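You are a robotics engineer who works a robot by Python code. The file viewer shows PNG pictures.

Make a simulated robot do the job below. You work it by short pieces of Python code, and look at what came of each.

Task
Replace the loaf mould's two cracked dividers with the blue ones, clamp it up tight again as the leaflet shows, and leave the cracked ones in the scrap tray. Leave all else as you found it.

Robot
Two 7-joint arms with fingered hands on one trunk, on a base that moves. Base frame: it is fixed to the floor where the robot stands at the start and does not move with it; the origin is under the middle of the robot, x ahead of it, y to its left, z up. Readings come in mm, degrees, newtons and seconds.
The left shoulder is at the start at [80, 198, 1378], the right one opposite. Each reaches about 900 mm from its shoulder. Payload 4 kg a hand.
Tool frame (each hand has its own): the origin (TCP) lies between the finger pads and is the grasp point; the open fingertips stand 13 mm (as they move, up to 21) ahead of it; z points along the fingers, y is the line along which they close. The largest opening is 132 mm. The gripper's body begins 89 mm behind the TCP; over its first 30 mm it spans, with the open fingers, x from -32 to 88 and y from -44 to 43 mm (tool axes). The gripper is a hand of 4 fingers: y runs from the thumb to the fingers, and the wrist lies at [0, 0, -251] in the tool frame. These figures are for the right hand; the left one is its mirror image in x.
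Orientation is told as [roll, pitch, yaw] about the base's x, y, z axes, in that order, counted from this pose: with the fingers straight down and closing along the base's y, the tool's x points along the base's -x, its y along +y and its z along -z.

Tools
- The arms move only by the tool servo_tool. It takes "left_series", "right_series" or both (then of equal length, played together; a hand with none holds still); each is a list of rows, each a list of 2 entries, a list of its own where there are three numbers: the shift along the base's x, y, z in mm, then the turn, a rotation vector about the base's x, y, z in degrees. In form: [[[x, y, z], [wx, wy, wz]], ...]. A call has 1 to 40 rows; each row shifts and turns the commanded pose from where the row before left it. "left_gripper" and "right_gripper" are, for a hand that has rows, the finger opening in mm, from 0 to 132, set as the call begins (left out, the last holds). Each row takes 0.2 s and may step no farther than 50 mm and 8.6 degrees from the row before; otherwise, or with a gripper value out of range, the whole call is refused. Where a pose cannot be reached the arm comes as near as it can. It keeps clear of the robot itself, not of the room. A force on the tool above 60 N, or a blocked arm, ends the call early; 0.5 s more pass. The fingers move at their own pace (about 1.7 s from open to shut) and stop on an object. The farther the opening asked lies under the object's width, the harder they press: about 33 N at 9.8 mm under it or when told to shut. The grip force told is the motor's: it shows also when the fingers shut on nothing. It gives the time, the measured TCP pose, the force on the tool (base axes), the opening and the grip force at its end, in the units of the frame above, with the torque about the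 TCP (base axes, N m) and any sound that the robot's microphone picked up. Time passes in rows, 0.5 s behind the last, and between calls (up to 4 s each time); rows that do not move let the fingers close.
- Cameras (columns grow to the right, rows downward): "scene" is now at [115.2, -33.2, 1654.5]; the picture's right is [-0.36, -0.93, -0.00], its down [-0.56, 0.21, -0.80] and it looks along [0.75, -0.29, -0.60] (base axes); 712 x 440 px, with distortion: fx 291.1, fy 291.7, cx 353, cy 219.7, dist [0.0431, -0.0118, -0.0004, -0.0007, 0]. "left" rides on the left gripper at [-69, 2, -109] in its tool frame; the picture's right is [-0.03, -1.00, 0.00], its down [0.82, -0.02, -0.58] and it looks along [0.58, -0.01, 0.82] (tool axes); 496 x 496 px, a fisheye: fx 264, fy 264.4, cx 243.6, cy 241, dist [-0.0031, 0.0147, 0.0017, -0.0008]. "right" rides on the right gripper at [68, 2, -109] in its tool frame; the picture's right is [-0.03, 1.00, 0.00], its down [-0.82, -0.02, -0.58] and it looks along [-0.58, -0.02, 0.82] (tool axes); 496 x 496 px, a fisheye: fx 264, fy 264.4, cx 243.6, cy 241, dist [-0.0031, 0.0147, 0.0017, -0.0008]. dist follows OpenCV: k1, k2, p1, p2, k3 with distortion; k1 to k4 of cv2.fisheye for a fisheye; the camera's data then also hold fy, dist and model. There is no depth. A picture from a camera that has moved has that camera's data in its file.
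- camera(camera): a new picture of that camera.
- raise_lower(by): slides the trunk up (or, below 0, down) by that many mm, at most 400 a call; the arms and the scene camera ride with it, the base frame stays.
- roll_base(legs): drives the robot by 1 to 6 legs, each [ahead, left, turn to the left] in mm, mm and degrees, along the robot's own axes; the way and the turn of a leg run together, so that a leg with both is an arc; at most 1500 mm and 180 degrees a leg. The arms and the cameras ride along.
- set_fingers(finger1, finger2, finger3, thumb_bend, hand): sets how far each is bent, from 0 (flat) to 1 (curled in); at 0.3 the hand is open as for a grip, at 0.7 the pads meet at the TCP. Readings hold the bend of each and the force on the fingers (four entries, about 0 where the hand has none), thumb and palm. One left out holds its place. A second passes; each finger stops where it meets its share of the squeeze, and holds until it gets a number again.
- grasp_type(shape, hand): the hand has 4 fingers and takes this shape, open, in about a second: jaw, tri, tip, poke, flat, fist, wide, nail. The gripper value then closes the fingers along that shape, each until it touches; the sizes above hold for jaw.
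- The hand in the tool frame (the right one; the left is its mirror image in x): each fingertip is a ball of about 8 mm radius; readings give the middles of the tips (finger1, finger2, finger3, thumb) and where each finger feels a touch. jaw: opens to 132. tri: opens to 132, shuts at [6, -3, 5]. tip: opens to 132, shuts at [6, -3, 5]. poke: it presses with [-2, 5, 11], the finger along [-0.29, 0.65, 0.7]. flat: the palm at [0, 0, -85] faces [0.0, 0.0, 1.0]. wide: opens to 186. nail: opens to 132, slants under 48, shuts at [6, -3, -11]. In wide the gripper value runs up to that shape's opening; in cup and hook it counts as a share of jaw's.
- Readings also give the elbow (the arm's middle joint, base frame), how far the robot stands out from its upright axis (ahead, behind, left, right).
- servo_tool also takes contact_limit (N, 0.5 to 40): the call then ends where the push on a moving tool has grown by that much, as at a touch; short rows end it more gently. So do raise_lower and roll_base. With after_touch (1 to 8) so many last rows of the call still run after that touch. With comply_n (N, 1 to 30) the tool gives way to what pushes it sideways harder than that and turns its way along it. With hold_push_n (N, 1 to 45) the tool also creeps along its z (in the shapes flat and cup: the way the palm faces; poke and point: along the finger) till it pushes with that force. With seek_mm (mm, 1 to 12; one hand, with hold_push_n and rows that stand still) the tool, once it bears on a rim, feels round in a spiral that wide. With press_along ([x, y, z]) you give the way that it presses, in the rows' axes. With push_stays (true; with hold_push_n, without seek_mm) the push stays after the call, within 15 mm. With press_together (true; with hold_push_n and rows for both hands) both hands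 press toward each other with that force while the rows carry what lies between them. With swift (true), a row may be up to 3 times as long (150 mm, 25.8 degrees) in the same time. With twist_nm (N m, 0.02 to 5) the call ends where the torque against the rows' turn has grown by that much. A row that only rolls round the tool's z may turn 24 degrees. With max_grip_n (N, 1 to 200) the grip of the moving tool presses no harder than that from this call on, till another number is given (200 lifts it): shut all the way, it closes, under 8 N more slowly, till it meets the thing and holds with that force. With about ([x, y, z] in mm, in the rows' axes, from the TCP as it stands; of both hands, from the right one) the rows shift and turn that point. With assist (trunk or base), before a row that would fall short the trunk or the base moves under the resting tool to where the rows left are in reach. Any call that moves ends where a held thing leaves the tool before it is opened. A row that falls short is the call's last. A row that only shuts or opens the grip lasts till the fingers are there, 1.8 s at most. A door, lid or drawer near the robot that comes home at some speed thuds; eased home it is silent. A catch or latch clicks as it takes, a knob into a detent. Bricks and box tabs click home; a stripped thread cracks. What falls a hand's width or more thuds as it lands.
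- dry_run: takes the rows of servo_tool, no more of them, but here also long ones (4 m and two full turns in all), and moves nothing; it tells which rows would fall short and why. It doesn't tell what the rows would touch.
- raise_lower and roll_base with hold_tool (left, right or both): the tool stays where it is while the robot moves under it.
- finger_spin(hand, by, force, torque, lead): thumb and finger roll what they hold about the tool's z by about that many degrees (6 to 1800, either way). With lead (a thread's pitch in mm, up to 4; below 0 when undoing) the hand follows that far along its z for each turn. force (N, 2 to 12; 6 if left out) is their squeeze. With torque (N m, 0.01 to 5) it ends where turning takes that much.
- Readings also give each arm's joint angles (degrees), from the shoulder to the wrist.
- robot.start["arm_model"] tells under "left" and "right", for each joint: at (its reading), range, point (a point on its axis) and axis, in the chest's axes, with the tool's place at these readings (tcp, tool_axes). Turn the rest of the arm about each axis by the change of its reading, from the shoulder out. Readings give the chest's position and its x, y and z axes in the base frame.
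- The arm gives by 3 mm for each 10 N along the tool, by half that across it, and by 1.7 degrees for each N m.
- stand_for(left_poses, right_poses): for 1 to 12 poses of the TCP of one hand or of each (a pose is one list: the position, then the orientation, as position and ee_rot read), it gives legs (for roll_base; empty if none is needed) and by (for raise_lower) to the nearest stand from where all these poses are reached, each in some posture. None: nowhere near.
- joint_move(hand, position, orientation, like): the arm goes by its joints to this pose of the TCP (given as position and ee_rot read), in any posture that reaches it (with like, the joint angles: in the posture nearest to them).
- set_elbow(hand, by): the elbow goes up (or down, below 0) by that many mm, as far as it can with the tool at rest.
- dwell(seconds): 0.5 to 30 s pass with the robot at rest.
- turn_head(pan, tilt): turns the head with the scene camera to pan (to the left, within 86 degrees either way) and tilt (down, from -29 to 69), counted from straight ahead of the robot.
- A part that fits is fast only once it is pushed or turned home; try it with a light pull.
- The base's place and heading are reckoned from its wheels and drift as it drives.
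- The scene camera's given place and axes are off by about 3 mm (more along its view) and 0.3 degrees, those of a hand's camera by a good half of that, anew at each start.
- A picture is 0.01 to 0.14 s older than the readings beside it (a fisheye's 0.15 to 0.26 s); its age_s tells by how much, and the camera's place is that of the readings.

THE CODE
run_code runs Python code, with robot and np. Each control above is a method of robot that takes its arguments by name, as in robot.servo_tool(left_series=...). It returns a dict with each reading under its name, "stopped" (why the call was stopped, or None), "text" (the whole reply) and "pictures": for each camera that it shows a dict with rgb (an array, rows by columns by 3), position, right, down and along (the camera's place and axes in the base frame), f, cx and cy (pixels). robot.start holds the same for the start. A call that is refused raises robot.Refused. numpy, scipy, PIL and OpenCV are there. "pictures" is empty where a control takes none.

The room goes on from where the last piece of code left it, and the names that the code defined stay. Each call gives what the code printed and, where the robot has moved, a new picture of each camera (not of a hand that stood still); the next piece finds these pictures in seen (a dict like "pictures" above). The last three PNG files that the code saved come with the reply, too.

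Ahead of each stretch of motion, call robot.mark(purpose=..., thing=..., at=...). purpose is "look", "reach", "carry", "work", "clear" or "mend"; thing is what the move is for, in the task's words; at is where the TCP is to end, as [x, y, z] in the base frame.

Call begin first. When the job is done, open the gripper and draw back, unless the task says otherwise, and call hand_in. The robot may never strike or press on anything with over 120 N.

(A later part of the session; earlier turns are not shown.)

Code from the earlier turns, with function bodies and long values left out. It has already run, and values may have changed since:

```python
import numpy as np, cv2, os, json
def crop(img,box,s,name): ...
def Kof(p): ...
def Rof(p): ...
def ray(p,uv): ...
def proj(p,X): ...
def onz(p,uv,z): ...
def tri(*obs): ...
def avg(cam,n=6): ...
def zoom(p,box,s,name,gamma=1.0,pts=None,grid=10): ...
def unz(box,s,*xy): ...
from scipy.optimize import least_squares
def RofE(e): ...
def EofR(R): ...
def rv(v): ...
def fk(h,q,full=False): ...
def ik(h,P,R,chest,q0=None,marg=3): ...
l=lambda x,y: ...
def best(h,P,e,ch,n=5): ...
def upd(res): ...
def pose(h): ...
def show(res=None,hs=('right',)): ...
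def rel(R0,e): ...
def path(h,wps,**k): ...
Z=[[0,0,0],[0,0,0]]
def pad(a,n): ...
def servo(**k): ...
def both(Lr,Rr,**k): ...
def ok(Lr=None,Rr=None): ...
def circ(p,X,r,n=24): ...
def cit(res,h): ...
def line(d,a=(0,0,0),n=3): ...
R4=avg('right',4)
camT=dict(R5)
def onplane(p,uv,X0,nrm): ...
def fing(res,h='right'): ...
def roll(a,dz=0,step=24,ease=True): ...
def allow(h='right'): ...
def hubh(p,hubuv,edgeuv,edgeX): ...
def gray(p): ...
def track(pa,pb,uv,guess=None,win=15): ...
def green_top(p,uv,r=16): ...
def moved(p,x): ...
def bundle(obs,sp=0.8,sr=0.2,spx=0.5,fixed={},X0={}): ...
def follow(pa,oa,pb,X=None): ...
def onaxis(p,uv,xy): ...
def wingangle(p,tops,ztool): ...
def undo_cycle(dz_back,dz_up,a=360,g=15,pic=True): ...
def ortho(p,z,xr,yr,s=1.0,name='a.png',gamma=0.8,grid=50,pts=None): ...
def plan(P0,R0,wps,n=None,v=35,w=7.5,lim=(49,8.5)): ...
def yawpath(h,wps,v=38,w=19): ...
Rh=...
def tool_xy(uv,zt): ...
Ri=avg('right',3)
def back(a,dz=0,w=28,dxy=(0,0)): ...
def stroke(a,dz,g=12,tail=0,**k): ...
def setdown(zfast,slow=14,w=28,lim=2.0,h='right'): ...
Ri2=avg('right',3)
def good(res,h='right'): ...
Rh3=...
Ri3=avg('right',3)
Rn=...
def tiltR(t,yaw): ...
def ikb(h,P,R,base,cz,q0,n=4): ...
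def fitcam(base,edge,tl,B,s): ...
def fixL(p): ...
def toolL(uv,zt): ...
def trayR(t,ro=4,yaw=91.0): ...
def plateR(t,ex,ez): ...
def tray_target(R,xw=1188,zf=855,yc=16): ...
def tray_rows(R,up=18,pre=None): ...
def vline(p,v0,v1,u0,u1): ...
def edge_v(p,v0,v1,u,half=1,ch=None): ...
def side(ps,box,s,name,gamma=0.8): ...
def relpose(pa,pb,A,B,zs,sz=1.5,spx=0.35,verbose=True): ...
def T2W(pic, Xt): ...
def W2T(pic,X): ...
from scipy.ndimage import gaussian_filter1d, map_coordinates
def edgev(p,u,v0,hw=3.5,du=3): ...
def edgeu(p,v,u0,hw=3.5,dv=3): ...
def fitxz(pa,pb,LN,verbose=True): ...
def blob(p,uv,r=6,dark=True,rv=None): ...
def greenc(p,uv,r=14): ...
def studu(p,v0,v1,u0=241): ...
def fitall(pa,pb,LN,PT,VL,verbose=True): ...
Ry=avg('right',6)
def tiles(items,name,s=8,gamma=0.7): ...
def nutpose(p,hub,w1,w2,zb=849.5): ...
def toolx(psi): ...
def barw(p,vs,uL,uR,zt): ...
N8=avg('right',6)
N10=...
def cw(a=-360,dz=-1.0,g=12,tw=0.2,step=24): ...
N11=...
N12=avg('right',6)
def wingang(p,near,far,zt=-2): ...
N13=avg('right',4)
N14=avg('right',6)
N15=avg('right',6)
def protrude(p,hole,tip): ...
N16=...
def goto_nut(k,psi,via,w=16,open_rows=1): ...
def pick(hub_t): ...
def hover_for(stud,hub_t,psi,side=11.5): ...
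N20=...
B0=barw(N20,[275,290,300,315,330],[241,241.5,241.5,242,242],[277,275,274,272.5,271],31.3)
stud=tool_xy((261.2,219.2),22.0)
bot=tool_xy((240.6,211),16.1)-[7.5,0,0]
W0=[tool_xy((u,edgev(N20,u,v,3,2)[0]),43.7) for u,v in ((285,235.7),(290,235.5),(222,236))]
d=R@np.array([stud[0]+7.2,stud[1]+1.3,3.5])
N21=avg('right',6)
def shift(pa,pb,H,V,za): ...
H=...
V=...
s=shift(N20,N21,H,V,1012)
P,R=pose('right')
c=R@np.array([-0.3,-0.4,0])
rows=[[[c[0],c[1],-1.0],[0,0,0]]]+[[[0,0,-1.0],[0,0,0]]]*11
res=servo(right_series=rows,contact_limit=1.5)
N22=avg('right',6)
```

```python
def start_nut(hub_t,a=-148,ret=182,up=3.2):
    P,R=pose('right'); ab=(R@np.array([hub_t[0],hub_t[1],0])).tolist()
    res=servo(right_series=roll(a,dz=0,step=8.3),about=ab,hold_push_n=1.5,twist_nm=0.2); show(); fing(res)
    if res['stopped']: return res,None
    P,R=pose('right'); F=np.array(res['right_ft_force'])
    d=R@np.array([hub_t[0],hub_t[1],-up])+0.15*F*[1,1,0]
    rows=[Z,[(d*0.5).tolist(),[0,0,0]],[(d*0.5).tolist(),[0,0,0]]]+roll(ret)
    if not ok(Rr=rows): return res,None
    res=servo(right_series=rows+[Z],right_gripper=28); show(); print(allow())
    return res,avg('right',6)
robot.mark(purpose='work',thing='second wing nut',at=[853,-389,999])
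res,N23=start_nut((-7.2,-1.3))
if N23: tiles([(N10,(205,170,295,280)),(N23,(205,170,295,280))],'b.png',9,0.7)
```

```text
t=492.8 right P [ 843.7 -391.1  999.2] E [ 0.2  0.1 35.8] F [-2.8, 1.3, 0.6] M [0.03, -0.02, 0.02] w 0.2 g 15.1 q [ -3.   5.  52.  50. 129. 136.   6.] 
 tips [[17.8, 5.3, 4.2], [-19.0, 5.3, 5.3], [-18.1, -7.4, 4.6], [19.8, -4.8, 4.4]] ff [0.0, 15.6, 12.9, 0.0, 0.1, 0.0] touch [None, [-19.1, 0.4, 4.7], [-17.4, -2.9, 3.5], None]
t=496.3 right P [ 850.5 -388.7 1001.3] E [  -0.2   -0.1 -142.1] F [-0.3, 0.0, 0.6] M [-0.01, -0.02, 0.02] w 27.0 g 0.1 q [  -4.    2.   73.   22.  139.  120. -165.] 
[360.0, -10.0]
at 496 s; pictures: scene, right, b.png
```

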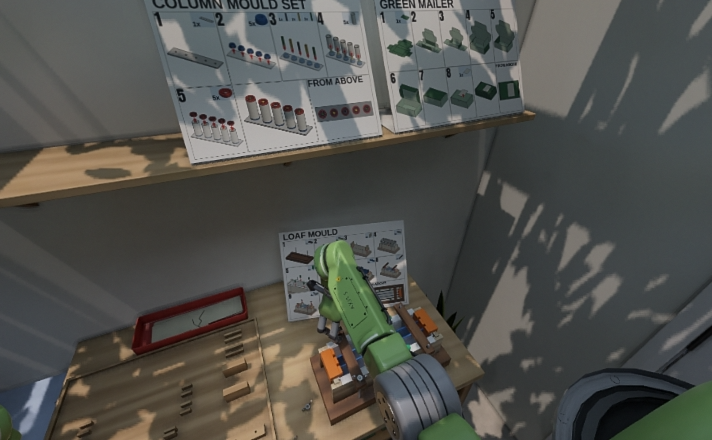

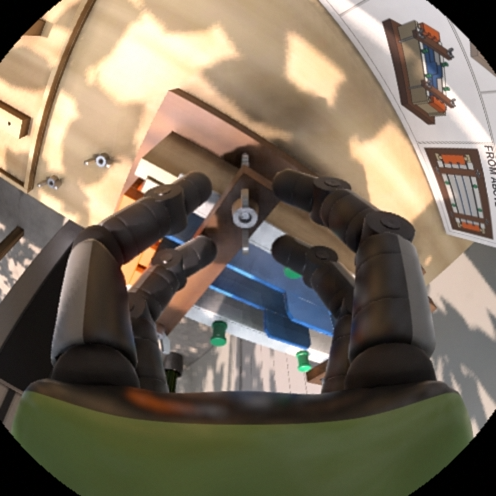

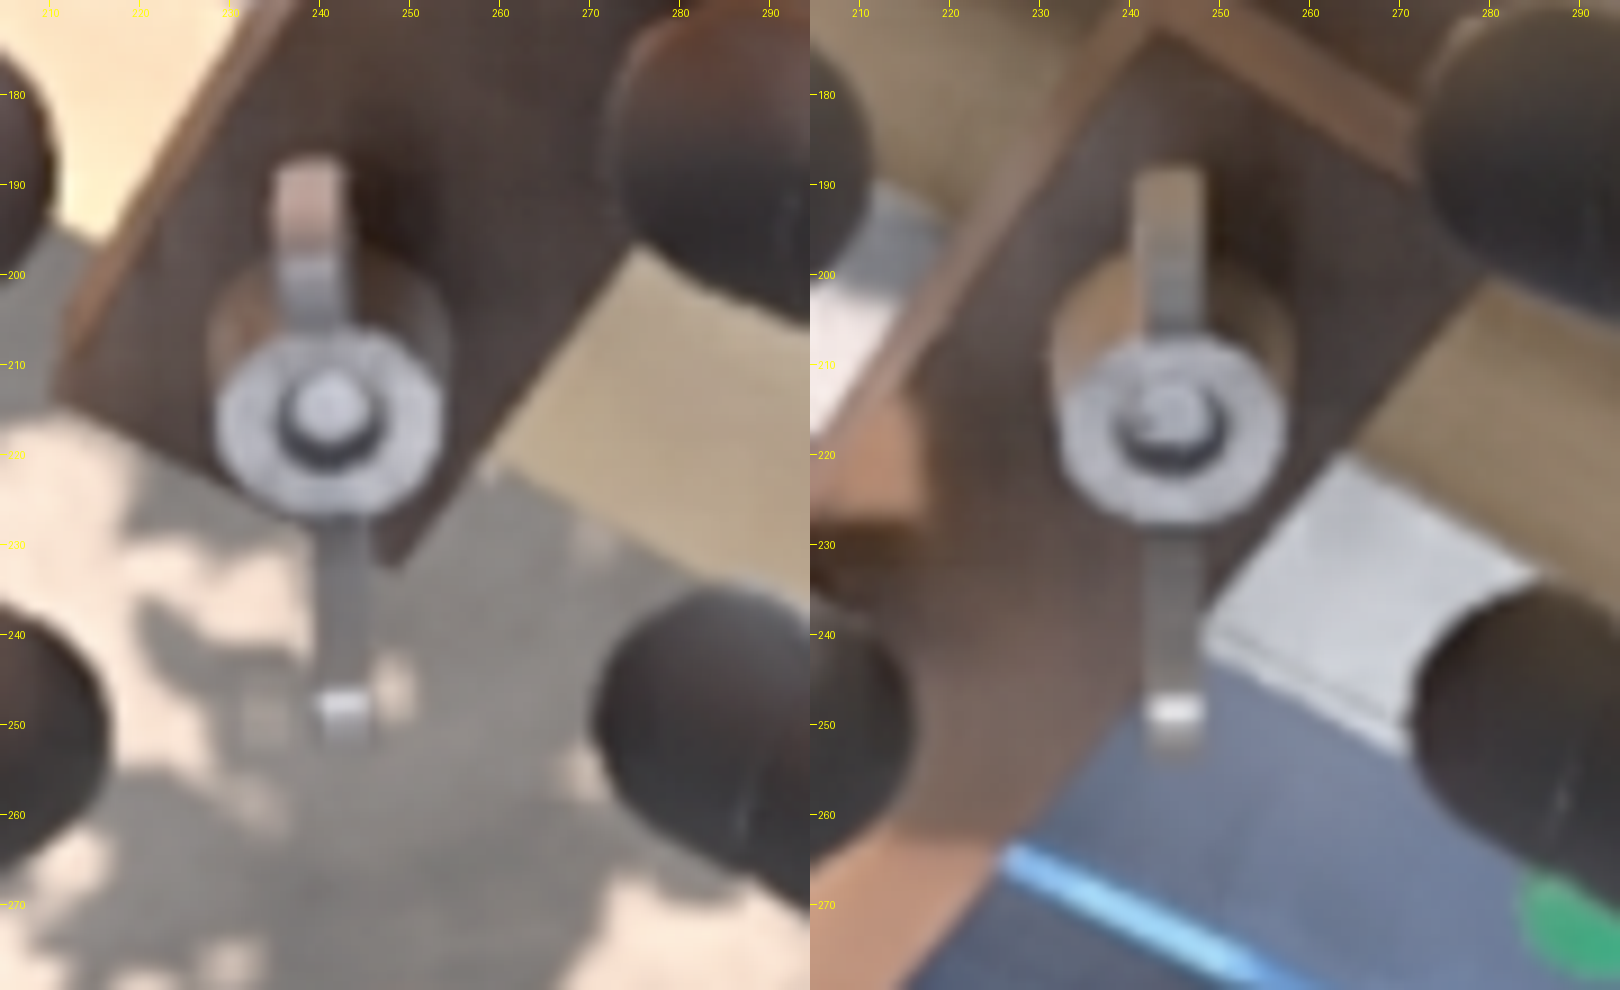

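```python
def lag(res):
    t=np.array(res['right_fingertips']); yn=(t[0,1]+t[3,1])/2; yf=(t[1,1]+t[2,1])/2
    return -np.degrees(np.arctan2(yn-yf,36))
def quiet_ok(rows): return 'every row is in reach' in robot.dry_run(right_series=rows)['text']
def rundown(n,a=-360,dz=-0.7,last_back=True):
    for i in range(n):
        aa=a
        while not quiet_ok(roll(aa,dz=dz)) and aa<-300: aa+=3
        if aa>=-300: print('no room'); return None
        res=cw(aa,dz); print('  stroke',aa,'lag',round(lag(res),1))
        if not good(res): return res
        if i==n-1 and not last_back: return res
        ret=360+np.clip(lag(res),0,6)
        while not quiet_ok(roll(ret)) and ret>345: ret-=2
        res=back(ret); print('  back',ret)
    return res
res=rundown(3,last_back=False)
N24=avg('right',6)
tiles([(N14,(205,170,295,280)),(N24,(205,170,295,280))],'b.png',9,0.7)
```

```text
t=501.6 right P [ 853.2 -388.5 1000.4] E [   0.2   -0.4 -142.4] F [3.4, 1.0, -0.2] M [-0.04, 0.03, 0.06] w 0.1 g 12.1 q [ -4.  21.  17.  76. 117. 151. 173.] 
 tips [[18.0, 4.4, 4.2], [-17.7, 9.0, 5.3], [-18.1, -5.9, 4.8], [19.1, -3.8, 4.9]] ff [0.1, 12.8, 10.1, 0.0, 0.0, 0.1] touch [None, [-17.6, 3.8, 5.2], [-18.0, 0.2, 5.4], None]
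  stroke -360 lag 2.0
t=506.6 right P [ 851.9 -388.4 1000.6] E [   0.2    0.  -140.1] F [-0.1, 0.2, -0.3] M [-0.01, 0.03, -0.01] w 28.4 g 0.1 q [  -4.    2.   68.   29.  137.  124. -169.] 
  back 361.98863785647404
t=512.5 right P [ 851.1 -387.6  999.8] E [   0.    -0.3 -140.1] F [0.2, 1.4, -2.0] M [-0.03, 0.02, 0.04] w 0.2 g 11.7 q [ -4.  23.  12.  80. 115. 153. 169.] 
 tips [[17.6, 5.7, 3.9], [-17.8, 7.9, 5.1], [-17.9, -6.0, 4.1], [18.1, -7.3, 4.7]] ff [9.5, 10.8, 9.1, 0.0, 12.1, 0.0] touch [[17.0, 1.6, 3.7], [-17.0, 2.8, 5.0], [-17.3, -1.5, 3.7], [16.8, -2.8, 4.1]]
  stroke -360 lag 2.8
t=518.1 right P [ 850.9 -387.2 1002.2] E [  -0.1   -0.1 -137.5] F [0.5, -1.0, 0.0] M [0.02, 0.02, -0.02] w 29.4 g 0.0 q [  -4.    3.   65.   32.  136.  126. -173.] 
  back 362.7830207538566
t=524.0 right P [ 852.2 -387.3 1001.9] E [  -0.2   -0.3 -137.1] F [3.0, 0.0, -0.1] M [0.0, 0.0, 0.03] w 0.1 g 9.3 q [ -4.  24.  10.  81. 114. 154. 166.] 
 tips [[18.7, 6.1, 4.5], [-17.9, 7.9, 4.8], [-18.6, -6.3, 4.6], [19.8, -7.8, 4.6]] ff [7.7, 9.5, 7.8, 0.1, 7.3, 0.0] touch [[16.8, 1.0, 4.1], [-16.7, 2.5, 5.9], [-18.6, -1.3, 4.9], [17.7, -2.6, 4.4]]
  stroke -360 lag 2.6
at 524 s; pictures: scene, right, b.png
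```

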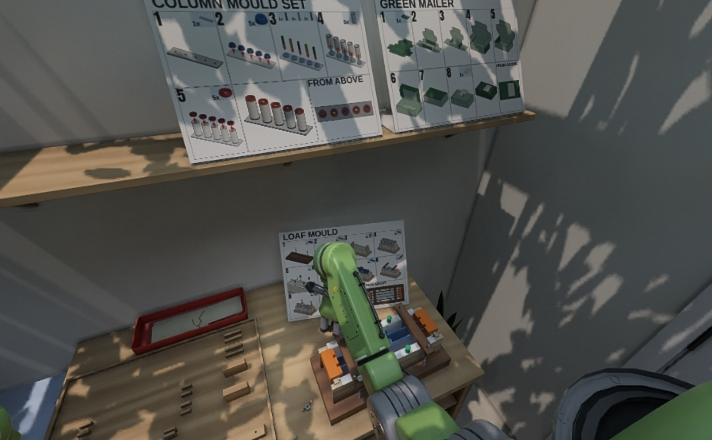

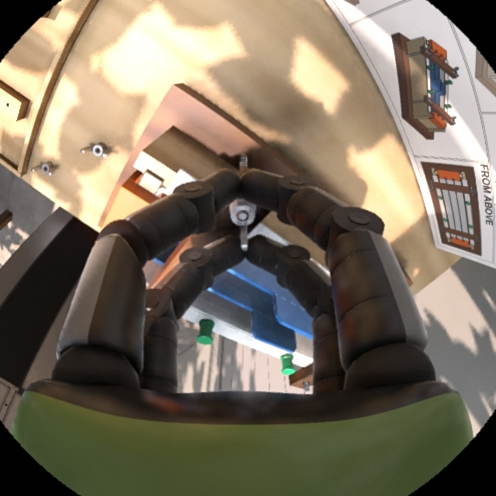

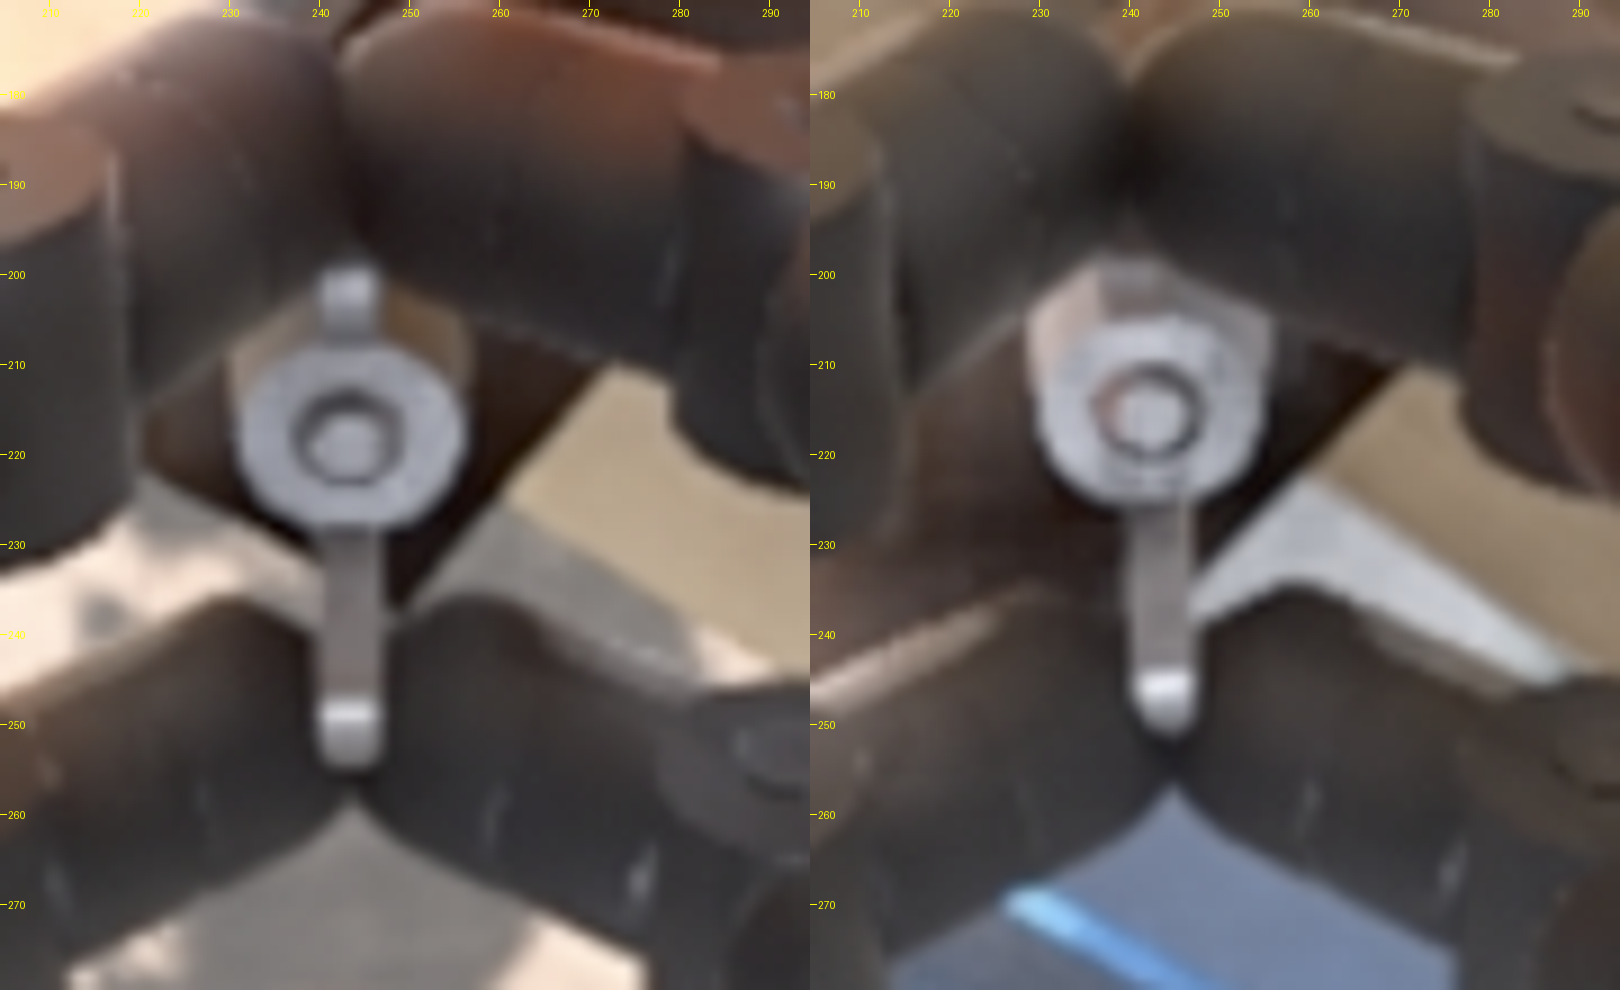

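```python
ret=361
while not quiet_ok(roll(ret,dz=-1.5)) and ret>345: ret-=2
res=back(ret,dz=-1.5)
N25=avg('right',3)
rows=[Z]*4+roll(-110,dz=-0.3,step=22)+roll(-186,dz=-0.3,step=6)
res=servo(right_series=rows,right_gripper=0,max_grip_n=15,twist_nm=0.2); show(); fing(res); print(lag(res))
N26=avg('right',6)
tiles([(N25,(205,170,295,280)),(N26,(205,170,295,280))],'b.png',9,0.7)
```

```text
t=529.7 right P [ 851.8 -386.1 1000.2] E [   0.2   -0.3 -136.6] F [-0.6, 0.8, 0.3] M [0.01, 0.02, 0.0] w 27.1 g 0.1 q [  -4.    3.   65.   33.  136.  126. -174.] 
t=539.0 right P [ 851.7 -386.6  998.3] E [  0.2  -0.3 -72.4] F [-0.7, 3.3, -0.9] M [-0.08, -0.05, 0.07] w 0.0 g 14.9 q [ -4.  19.  19.  75. 119. 149. 105.] 
 tips [[18.3, 3.5, 3.0], [-17.6, 8.2, 4.5], [-17.5, -5.9, 3.7], [18.3, -4.1, 4.8]] ff [9.7, 15.5, 13.8, 0.1, 18.1, 0.1] touch [[17.1, -0.7, 2.6], [-18.6, 2.8, 5.3], [-17.8, -1.0, 3.6], [16.1, -3.8, 2.9]]
2.306499936155685
at 539 s; pictures: scene, right, b.png
```

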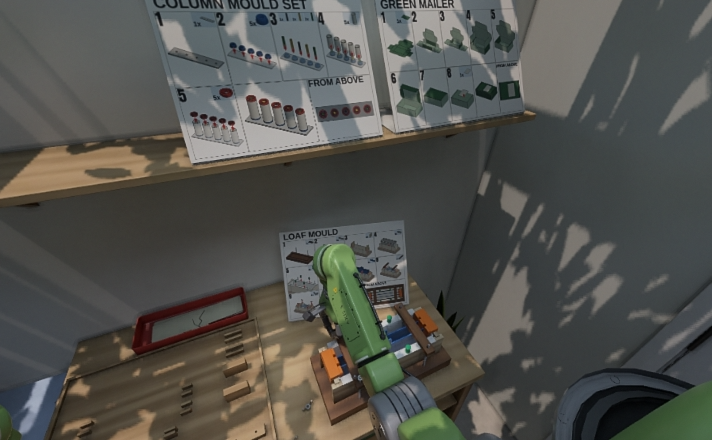

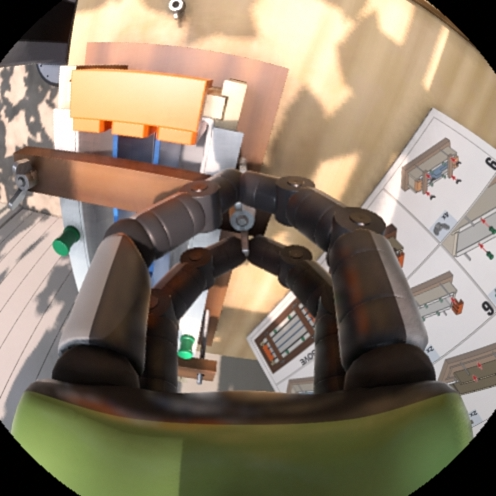

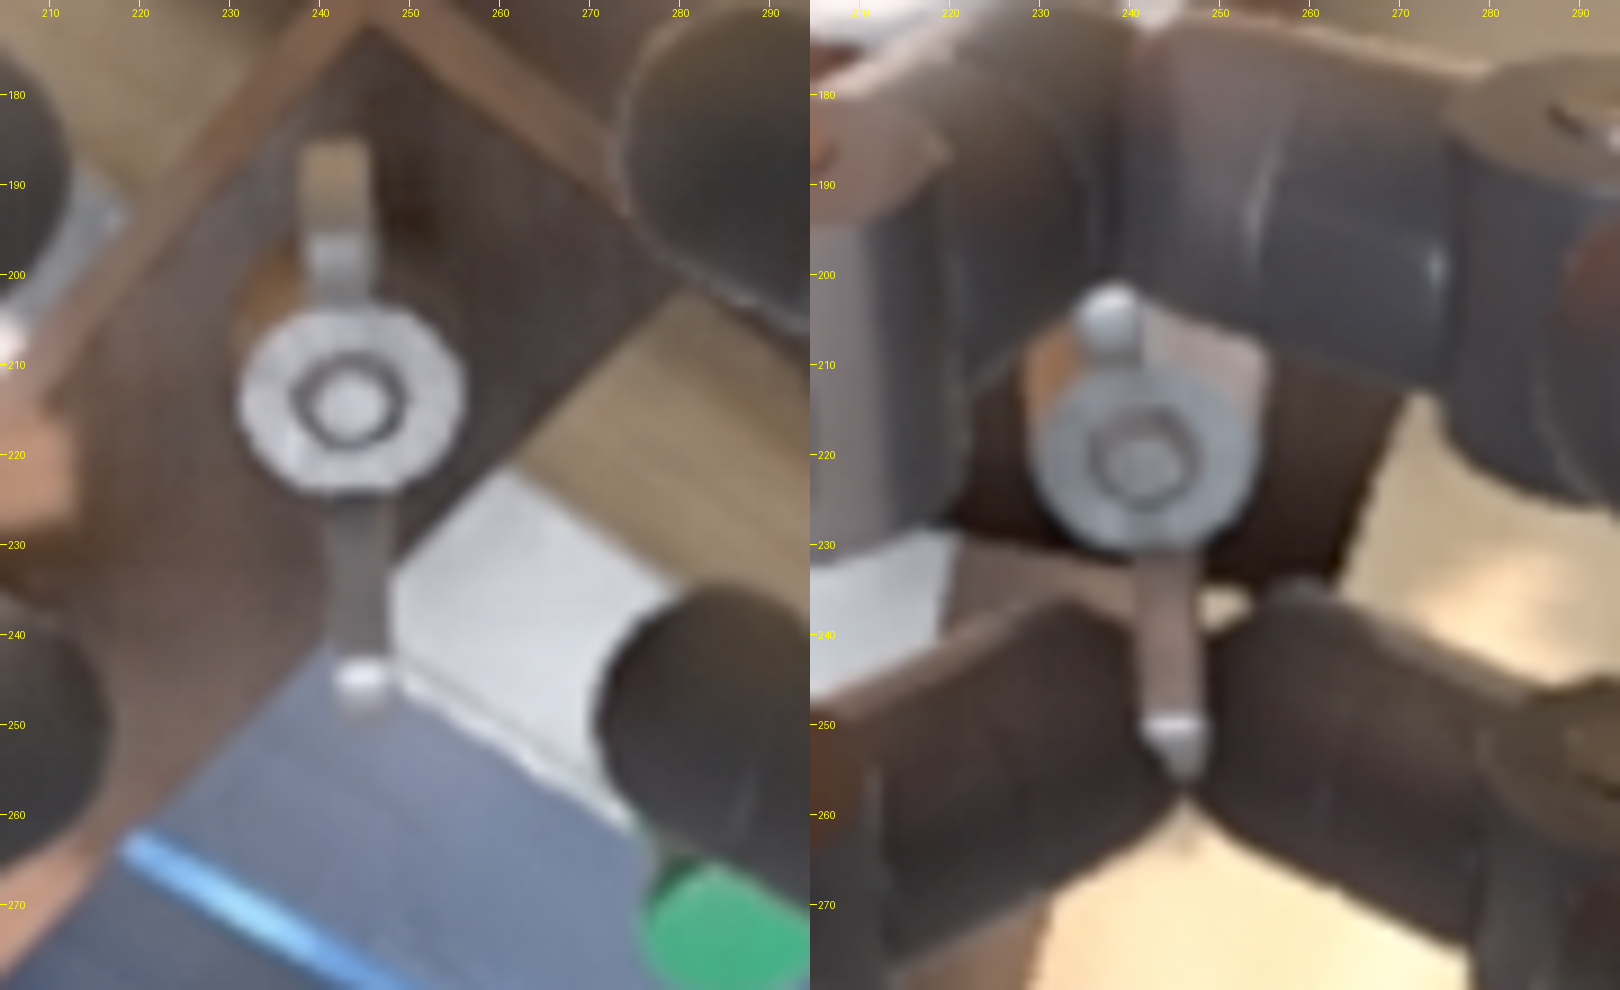

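```python
res=upd(robot.dwell(seconds=1.0))
print(res['text'])
```

```text
clock: 540.0
left_position: [675.0, 115.7, 1059.7]
left_ee_rot: [-0.2, 0.0, 111.8]
left_ft_force: [0.0, -0.8, -1.0]
left_mean force: [-0.15, -0.13, -0.04]
left_moment: [0.0, -0.02, -0.01]
left_width: 6.7
left_grasp_force: 0.1
left_shape: jaw
left_bend: [0.68, 0.67, 0.68, 0.68]
left_finger forces: [0.0, 0.0, 0.1, 0.0, 0.0, 0.0]
left_fingertips: [[-17.7, 11.6, 4.9], [18.1, 11.5, 6.2], [18.2, -11.8, 4.4], [-18.2, -11.9, 6.2]]
left_joint angles: [24.7, -40.1, 88.8, 65.9, 116.7, 151.8, -66.3]
left_elbow: [404.5, -5.7, 1218.3]
right_position: [851.9, -386.5, 998.4]
right_ee_rot: [-0.1, -0.3, -72.6]
right_ft_force: [-0.5, 2.4, 0.7]
right_mean force: [-0.76, 2.74, -0.28]
right_moment: [-0.07, -0.05, 0.04]
right_width: 0.0
right_grasp_force: 14.6
right_shape: jaw
right_bend: [0.72, 0.7, 0.71, 0.7]
right_finger forces: [0.0, 15.0, 14.0, 0.0, 18.9, 0.0]
right_fingertips: [[18.3, 3.5, 3.0], [-17.6, 8.2, 4.5], [-17.5, -5.9, 3.7], [18.3, -4.1, 4.8]]
right_touch: [-, [-18.6, 3.3, 4.6], [-17.8, -1.1, 4.4], [16.3, -3.7, 2.7]]
right_joint angles: [-4.2, 19.5, 19.3, 74.6, 118.4, 149.5, 105.3]
right_elbow: [554.1, -406.9, 1165.6]
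trunk travel left (down, up): [-840.0, 0.0]
robot x, y, heading: [285.4, -225.3, -0.1]
stands out: [626.0, 275.0, 429.0, 275.0]
chest position: [289.4, -221.9, 1429.7]
chest axes: [[1.0, -0.0007, -0.0024], [0.0007, 1.0, -0.0008], [0.0024, 0.0008, 1.0]]
head pan, tilt: [-21.1, 36.4]
at 540 s; pictures: scene
```

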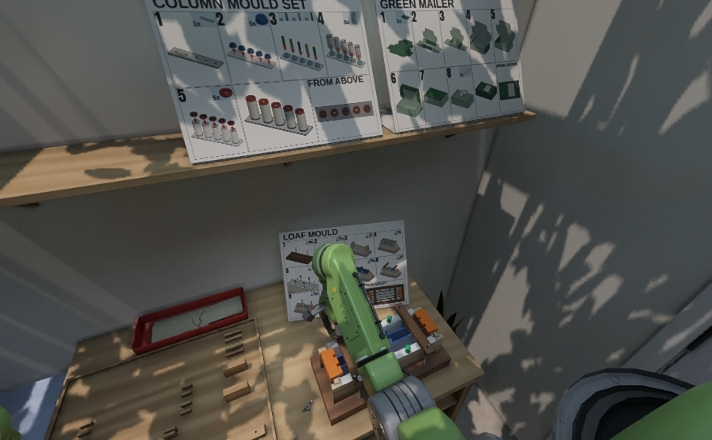

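```python
tiles([(Rh,(40,180,85,220)),(Ri,(15,190,60,240)),(Rh3,(400,165,455,215))],'a.png',12,0.7)
tiles([(Ri3,(430,175,490,235)),(Rn,(225,320,275,370)),(N26,(0,140,70,220))],'b.png',9,0.7)
```

```text
at 540 s; pictures: a.png, b.png
```

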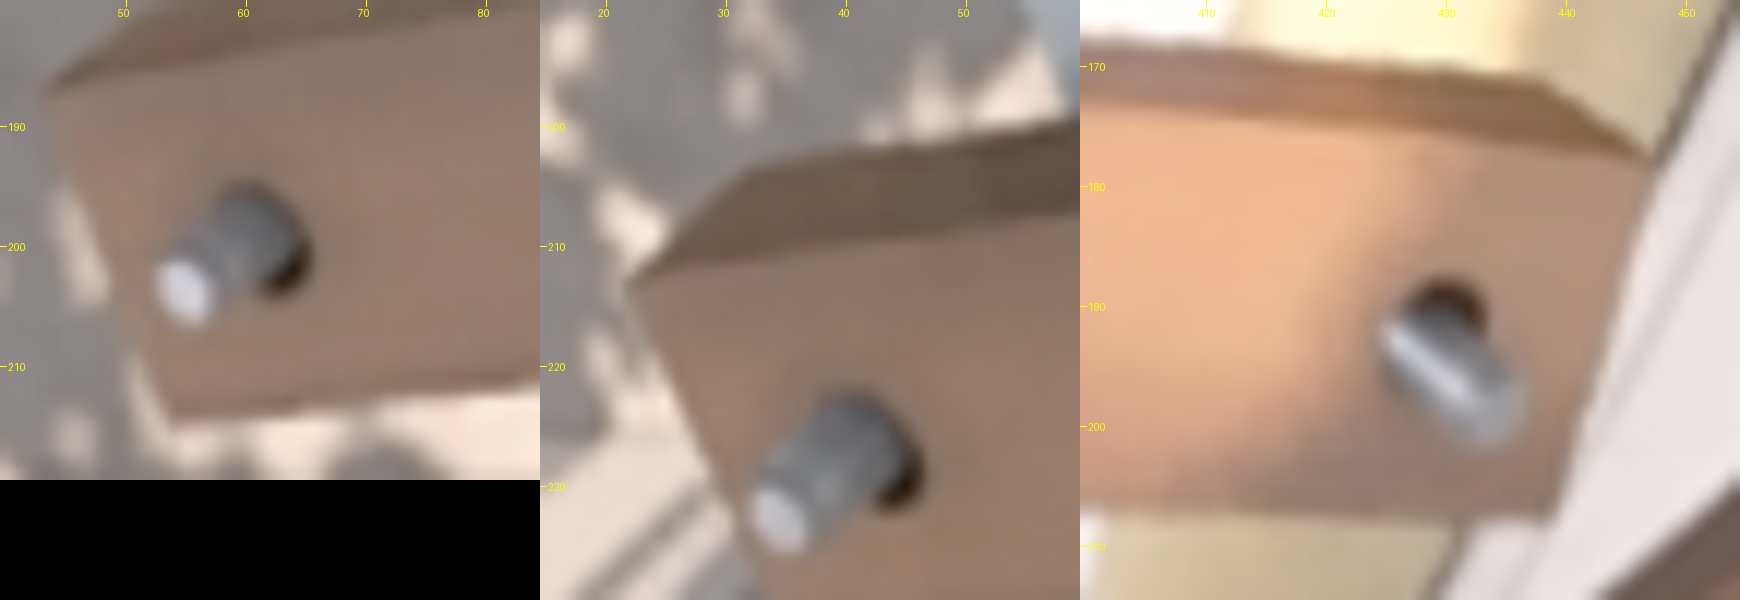

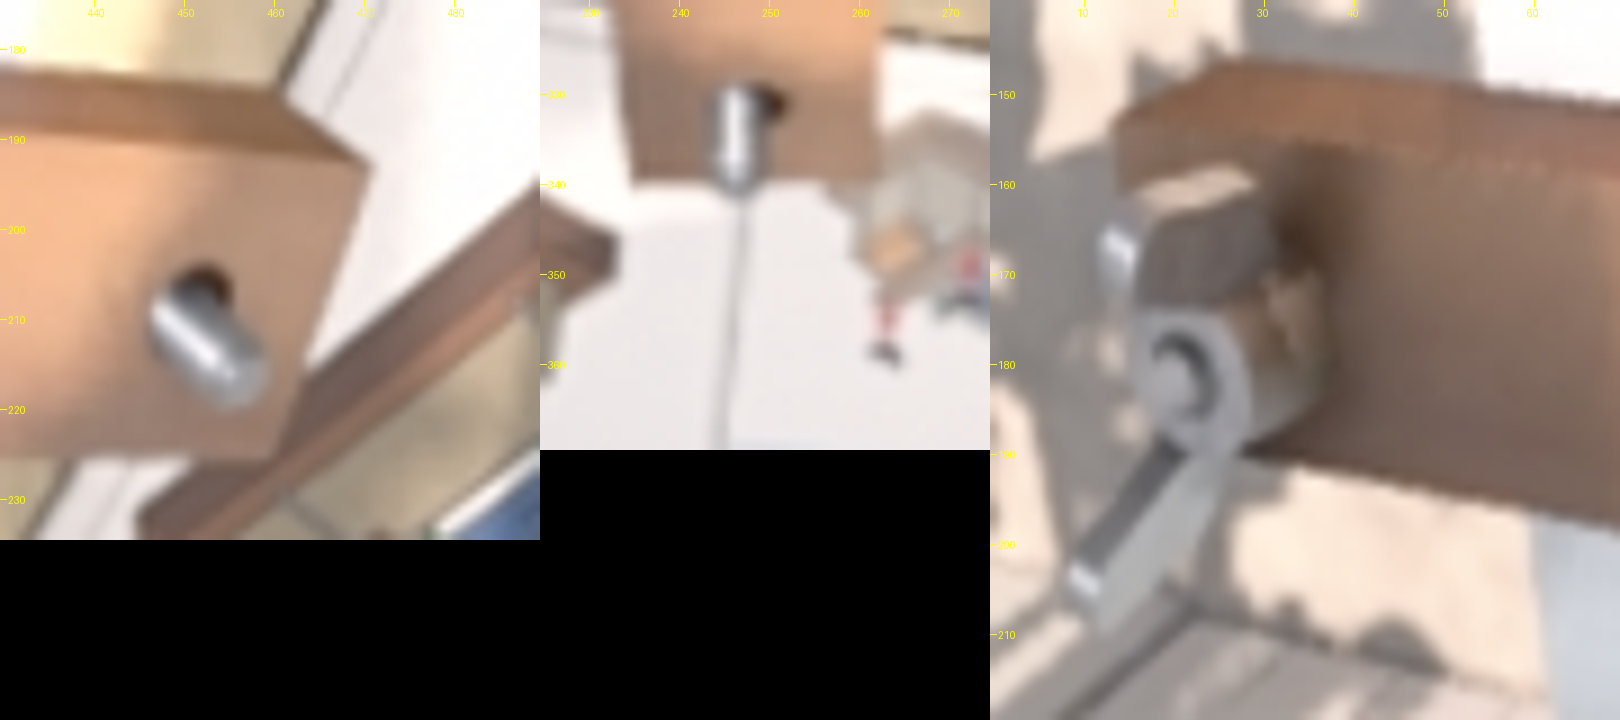

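```python
print('Rh',protrude(Rh,(60.3,199.3),(55,203.6))[2],'Ri',protrude(Ri,(41.3,226.8),(34.5,232.8))[2])
print('Rh3',protrude(Rh3,(428.8,192),(433.8,199.3))[2],'Ri3',protrude(Ri3,(450.8,208.5),(456,217))[2])
print('Rn flat',protrude(Rn,(247.7,331),(246.3,339.7))[2],'N16',protrude(N16,(67.5,260.5),(63.3,270.8))[2], 'Ry', protrude(Ry,(248.5,359.3),(250.2,368.7))[2])
def tipoff(p,c0,s=16):
    # ellipse-free look: vertical brightness profile through the hub's centre
    g=p['rgb'].astype(float).mean(2); u,v=c0
    vs=np.arange(v-13,v+13.01,0.25)
    pr=np.mean([map_coordinates(g,[vs,np.full_like(vs,u+du)],order=3) for du in (-1,0,1)],0)
    return vs,pr
import matplotlib
```

```text
Rh 7.46156281058154 Ri 8.068790082054761
Rh3 8.787483791989189 Ri3 8.071062404918848
Rn flat 9.535220578084363 N16 10.016270557810799 Ry 9.157033597391319
Traceback (most recent call last):
  File "code158", line 10, in <module>
    import matplotlib
ModuleNotFoundError: No module named 'matplotlib'
at 540 s; pictures: none, as the robot has not moved
```

```python
def circfit(p,c0,r_mm,zt,sign,angs,hw=1.6):
    """fit the centre (tool xy at depth zt) of a circle from edge points; sign -1: brighter inside"""
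    g=p['rgb'].astype(float).mean(2); c=tool_xy(c0,zt)[:2].copy(); r=r_mm
    for it in range(3):
        P=[];Wt=[]
        for a in np.radians(angs):
            rs=r+np.arange(-hw,hw+1e-6,0.05)*0.55
            X=np.c_[c[0]+rs*np.cos(a),c[1]+rs*np.sin(a),np.full_like(rs,zt)]
            uv=proj(camT,X); pr=map_coordinates(g,[uv[:,1],uv[:,0]],order=3)
            d=sign*np.gradient(pr); i=np.argmax(d)
            if 0<i<len(rs)-1: P.append(X[i,:2]); Wt.append(d[i])
        P=np.array(P); Wt=np.sqrt(np.array(Wt)/np.max(Wt))
        s=least_squares(lambda x:(np.linalg.norm(P-x[:2],axis=1)-x[2])*Wt,[c[0],c[1],r],loss='soft_l1',f_scale=0.1); c=s.x[:2]; r=s.x[2]
    return c,r,len(P)
def depth(p,c0,dv,zt=8.5):
    A=[a for a in range(0,360,6) if min(abs((a+90)%180-90),180)>25]
    c,r,n=circfit(p,c0,6.45,zt,-1,A)
    cb,rb,nb=circfit(p,c0,3.25,zt,+1,range(0,360,8),1.2)
    t,rt,nt=circfit(p,(c0[0],c0[1]+dv),2.1,zt,-1,range(0,360,8),1.3)
    k=(zt+109)/(68-c[0])
    return 'hub r %.2f bore r %.2f off %.2f | tip r %.2f  proud by %.2f mm (dy %.2f)'%(r,rb,(cb-c)[0],rt,-(t-c)[0]*k,(t-c)[1])
for nm,p,c0,dv in [('FL 148',N10,(241,216.5),-1.9),('FL 505',N11,(240.6,216.8),-1),('FL 1211',N12,(241.6,217.4),0.8),('FL 1407',N14,(243.1,217.8),1.3),('FL 1581',N15,(243.8,218),1.8),
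                   ('BL 148',N23,(244.7,217.4),-2),('BL 1220',N24,(242.3,215),0.5),('BL 1220',N25,(243.5,213.8),0.5),('BL 1511',N26,(241.7,220.2),1.2),
                   ('orig',R4,(245.4,214.2),1.2),('orig',Ri,(242,222),1.2),('orig',Ri2,(243.4,219),1.2),('orig',Ri3,(243.2,216.7),1.2)]:
    try: print(nm,depth(p,c0,dv))
    except Exception as e: print(nm,e)
```

```text
FL 148 hub r 6.38 bore r 3.38 off 0.12 | tip r 2.03  proud by -1.75 mm (dy 0.13)
FL 505 hub r 6.39 bore r 3.32 off 0.18 | tip r 2.05  proud by -0.96 mm (dy -0.08)
FL 1211 hub r 6.47 bore r 3.37 off -0.12 | tip r 2.13  proud by 0.56 mm (dy -0.07)
FL 1407 hub r 6.37 bore r 3.35 off -0.05 | tip r 1.96  proud by 0.93 mm (dy -0.14)
FL 1581 hub r 6.36 bore r 3.33 off -0.05 | tip r 1.86  proud by 1.44 mm (dy -0.01)
BL 148 hub r 6.39 bore r 3.44 off 0.34 | tip r 1.99  proud by -1.88 mm (dy 0.07)
code159:12: RuntimeWarning: invalid value encountered in sqrt
  P=np.array(P); Wt=np.sqrt(np.array(Wt)/np.max(Wt))
BL 1220 Residuals are not finite in the initial point.
BL 1220 hub r 6.25 bore r 3.30 off -0.07 | tip r 1.96  proud by 0.77 mm (dy -0.01)
BL 1511 Residuals are not finite in the initial point.
orig hub r 6.29 bore r 3.31 off -0.09 | tip r 1.98  proud by 1.24 mm (dy 0.02)
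orig hub r 6.42 bore r 3.41 off -0.09 | tip r 1.92  proud by 1.22 mm (dy -0.17)
orig hub r 6.36 bore r 3.44 off 0.00 | tip r 1.94  proud by 1.06 mm (dy 0.00)
orig hub r 6.37 bore r 3.51 off -0.03 | tip r 1.97  proud by 1.02 mm (dy -0.13)
at 540 s; pictures: none, as the robot has not moved
```

```python
print(allow())
for i in range(3):
    rows=roll(-22,dz=0,step=5.5)
    if not quiet_ok(rows): print('limit'); break
    res=servo(right_series=rows,twist_nm=0.1); show(); fing(res)
    if res['stopped']: break
print([k for k in res.keys()])
N27=avg('right',6)
tiles([(N26,(205,170,295,280)),(N27,(205,170,295,280))],'b.png',9,0.7)
```

```text
None
t=541.4 right P [ 853.3 -386.6  998.6] E [ -0.3  -0.3 -86.2] F [2.5, 2.6, -0.9] M [-0.03, -0.09, 0.03] w 0.0 g 14.9 q [ -4.  21.  17.  76. 118. 150. 118.] STOP:stopped in row 3 (right hand): the torque grew by the amount asked; the commanded pose is now the measured one
 tips [[18.8, 2.3, 2.0], [-18.5, 9.5, 5.6], [-17.5, -5.4, 3.4], [20.5, -4.2, 4.6]] ff [0.0, 15.5, 13.3, 0.0, 0.0, 0.1] touch [None, [-18.8, 4.2, 5.2], [-17.5, 0.4, 4.2], None]
['stopped', 'text', 'clock', 'left_position', 'left_ee_rot', 'left_ft_force', 'left_moment', 'left_width', 'left_grasp_force', 'left_shape', 'left_bend', 'left_finger forces', 'left_fingertips', 'left_joint angles', 'left_elbow', 'right_position', 'right_ee_rot', 'right_ft_force', 'right_moment', 'right_width', 'right_grasp_force', 'right_shape', 'right_bend', 'right_finger forces', 'right_fingertips', 'right_touch', 'right_joint angles', 'right_elbow', "right joints allow a turn about the tool's z of", 'trunk travel left (down, up)', 'robot x, y, heading', 'stands out', 'chest position', 'chest axes', 'head pan, tilt', 'stopped in row 3 (right hand)', 'pictures']
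at 541 s; pictures: scene, right, b.png
```

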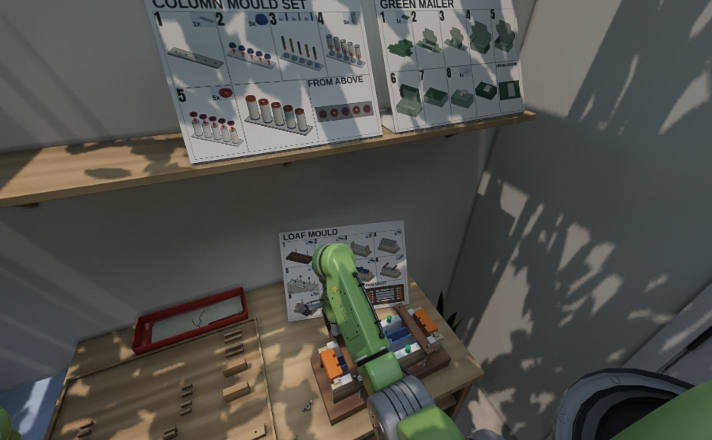

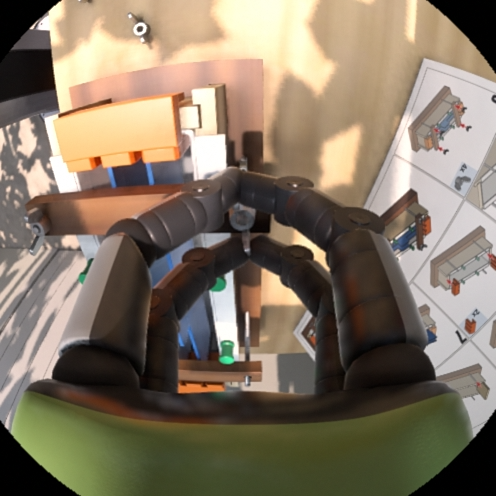

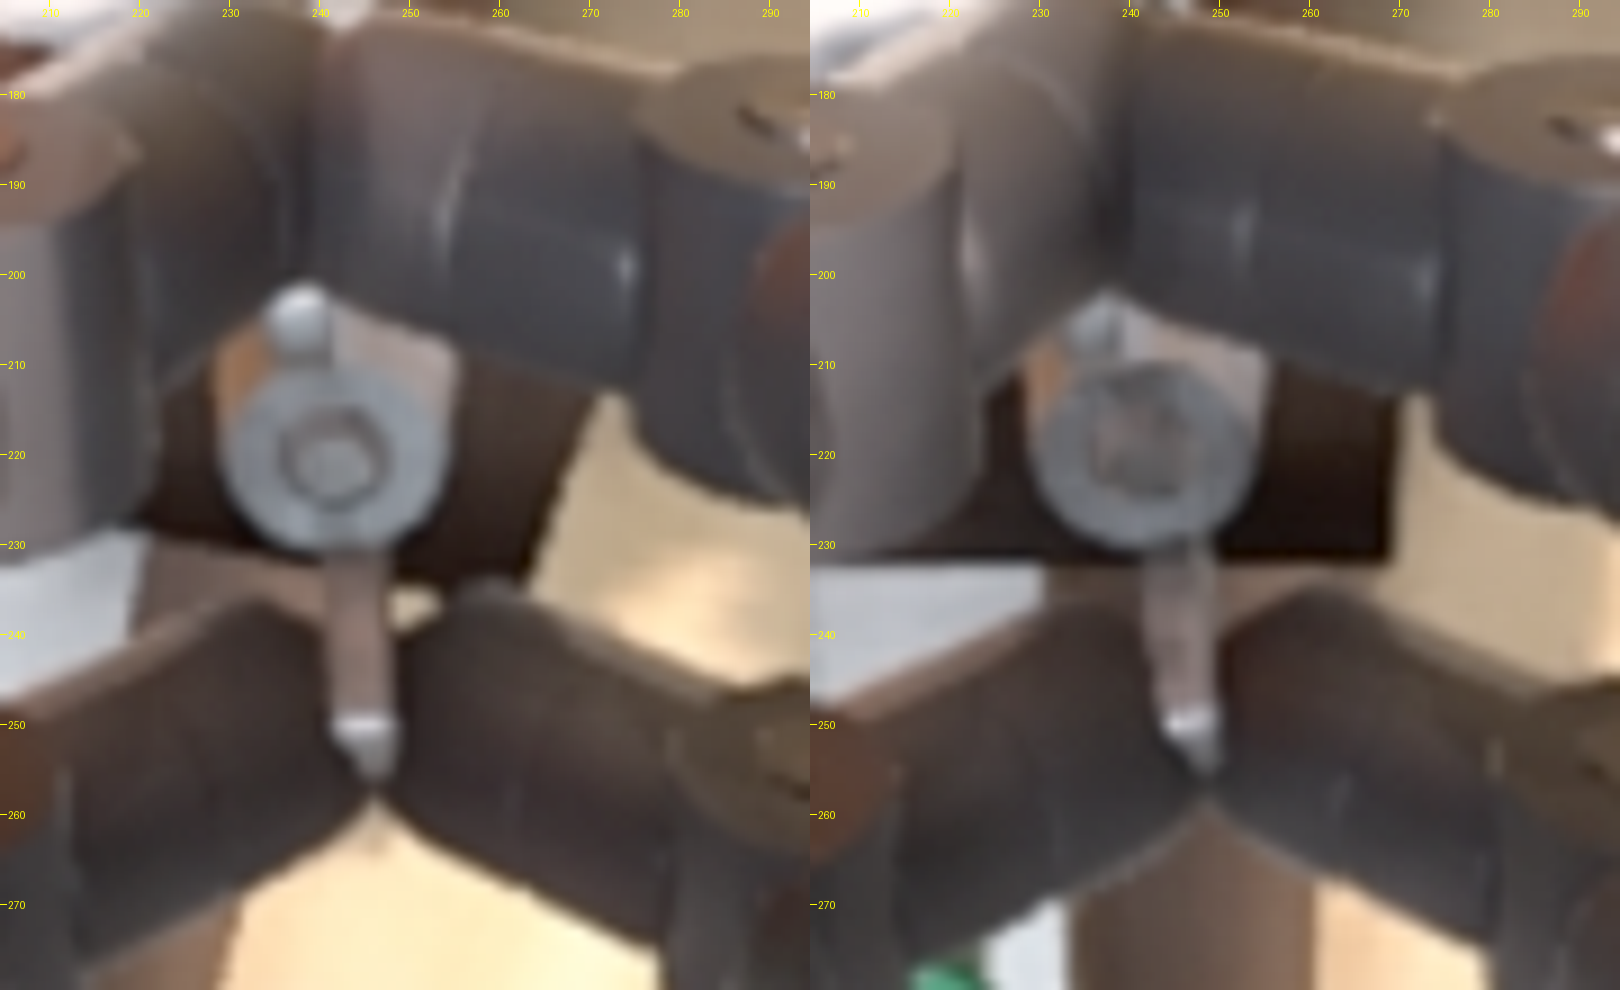

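```python
P,R=pose('right'); psi=71.0; da=psi-EofR(R)[2]
tg=np.array([716.3,-397.0,999.5])
rows=[Z,Z]+yawpath('right',[(P+[0,0,24],0),((785,-392,1030),0.55*da),(tg+[0,0,22],da),(tg,da)],v=35,w=20)
print(len(rows))
if ok(Rr=rows):
    robot.mark(purpose='reach',thing='first wing nut',at=tg.tolist())
    res=servo(right_series=rows+[Z],right_gripper=28,swift=True); show(); print(allow())
    N28=avg('right',6)
    zoom(N28,(0,0,496,496),2,'a.png',gamma=0.8,grid=50)
    tiles([(N13,(205,170,295,280)),(N28,(205,170,295,280))],'b.png',9,0.6)
```

```text
14
t=545.5 right P [ 715.2 -396.9 1000.5] E [-0.2 -0.1 71.2] F [0.7, 0.2, 0.0] M [0.0, 0.01, 0.0] w 28.6 g 0.0 q [ -4. -32.  72.  70. 125. 141. -32.] 
[220.0, -150.0]
at 545 s; pictures: scene, right, a.png, b.png
```

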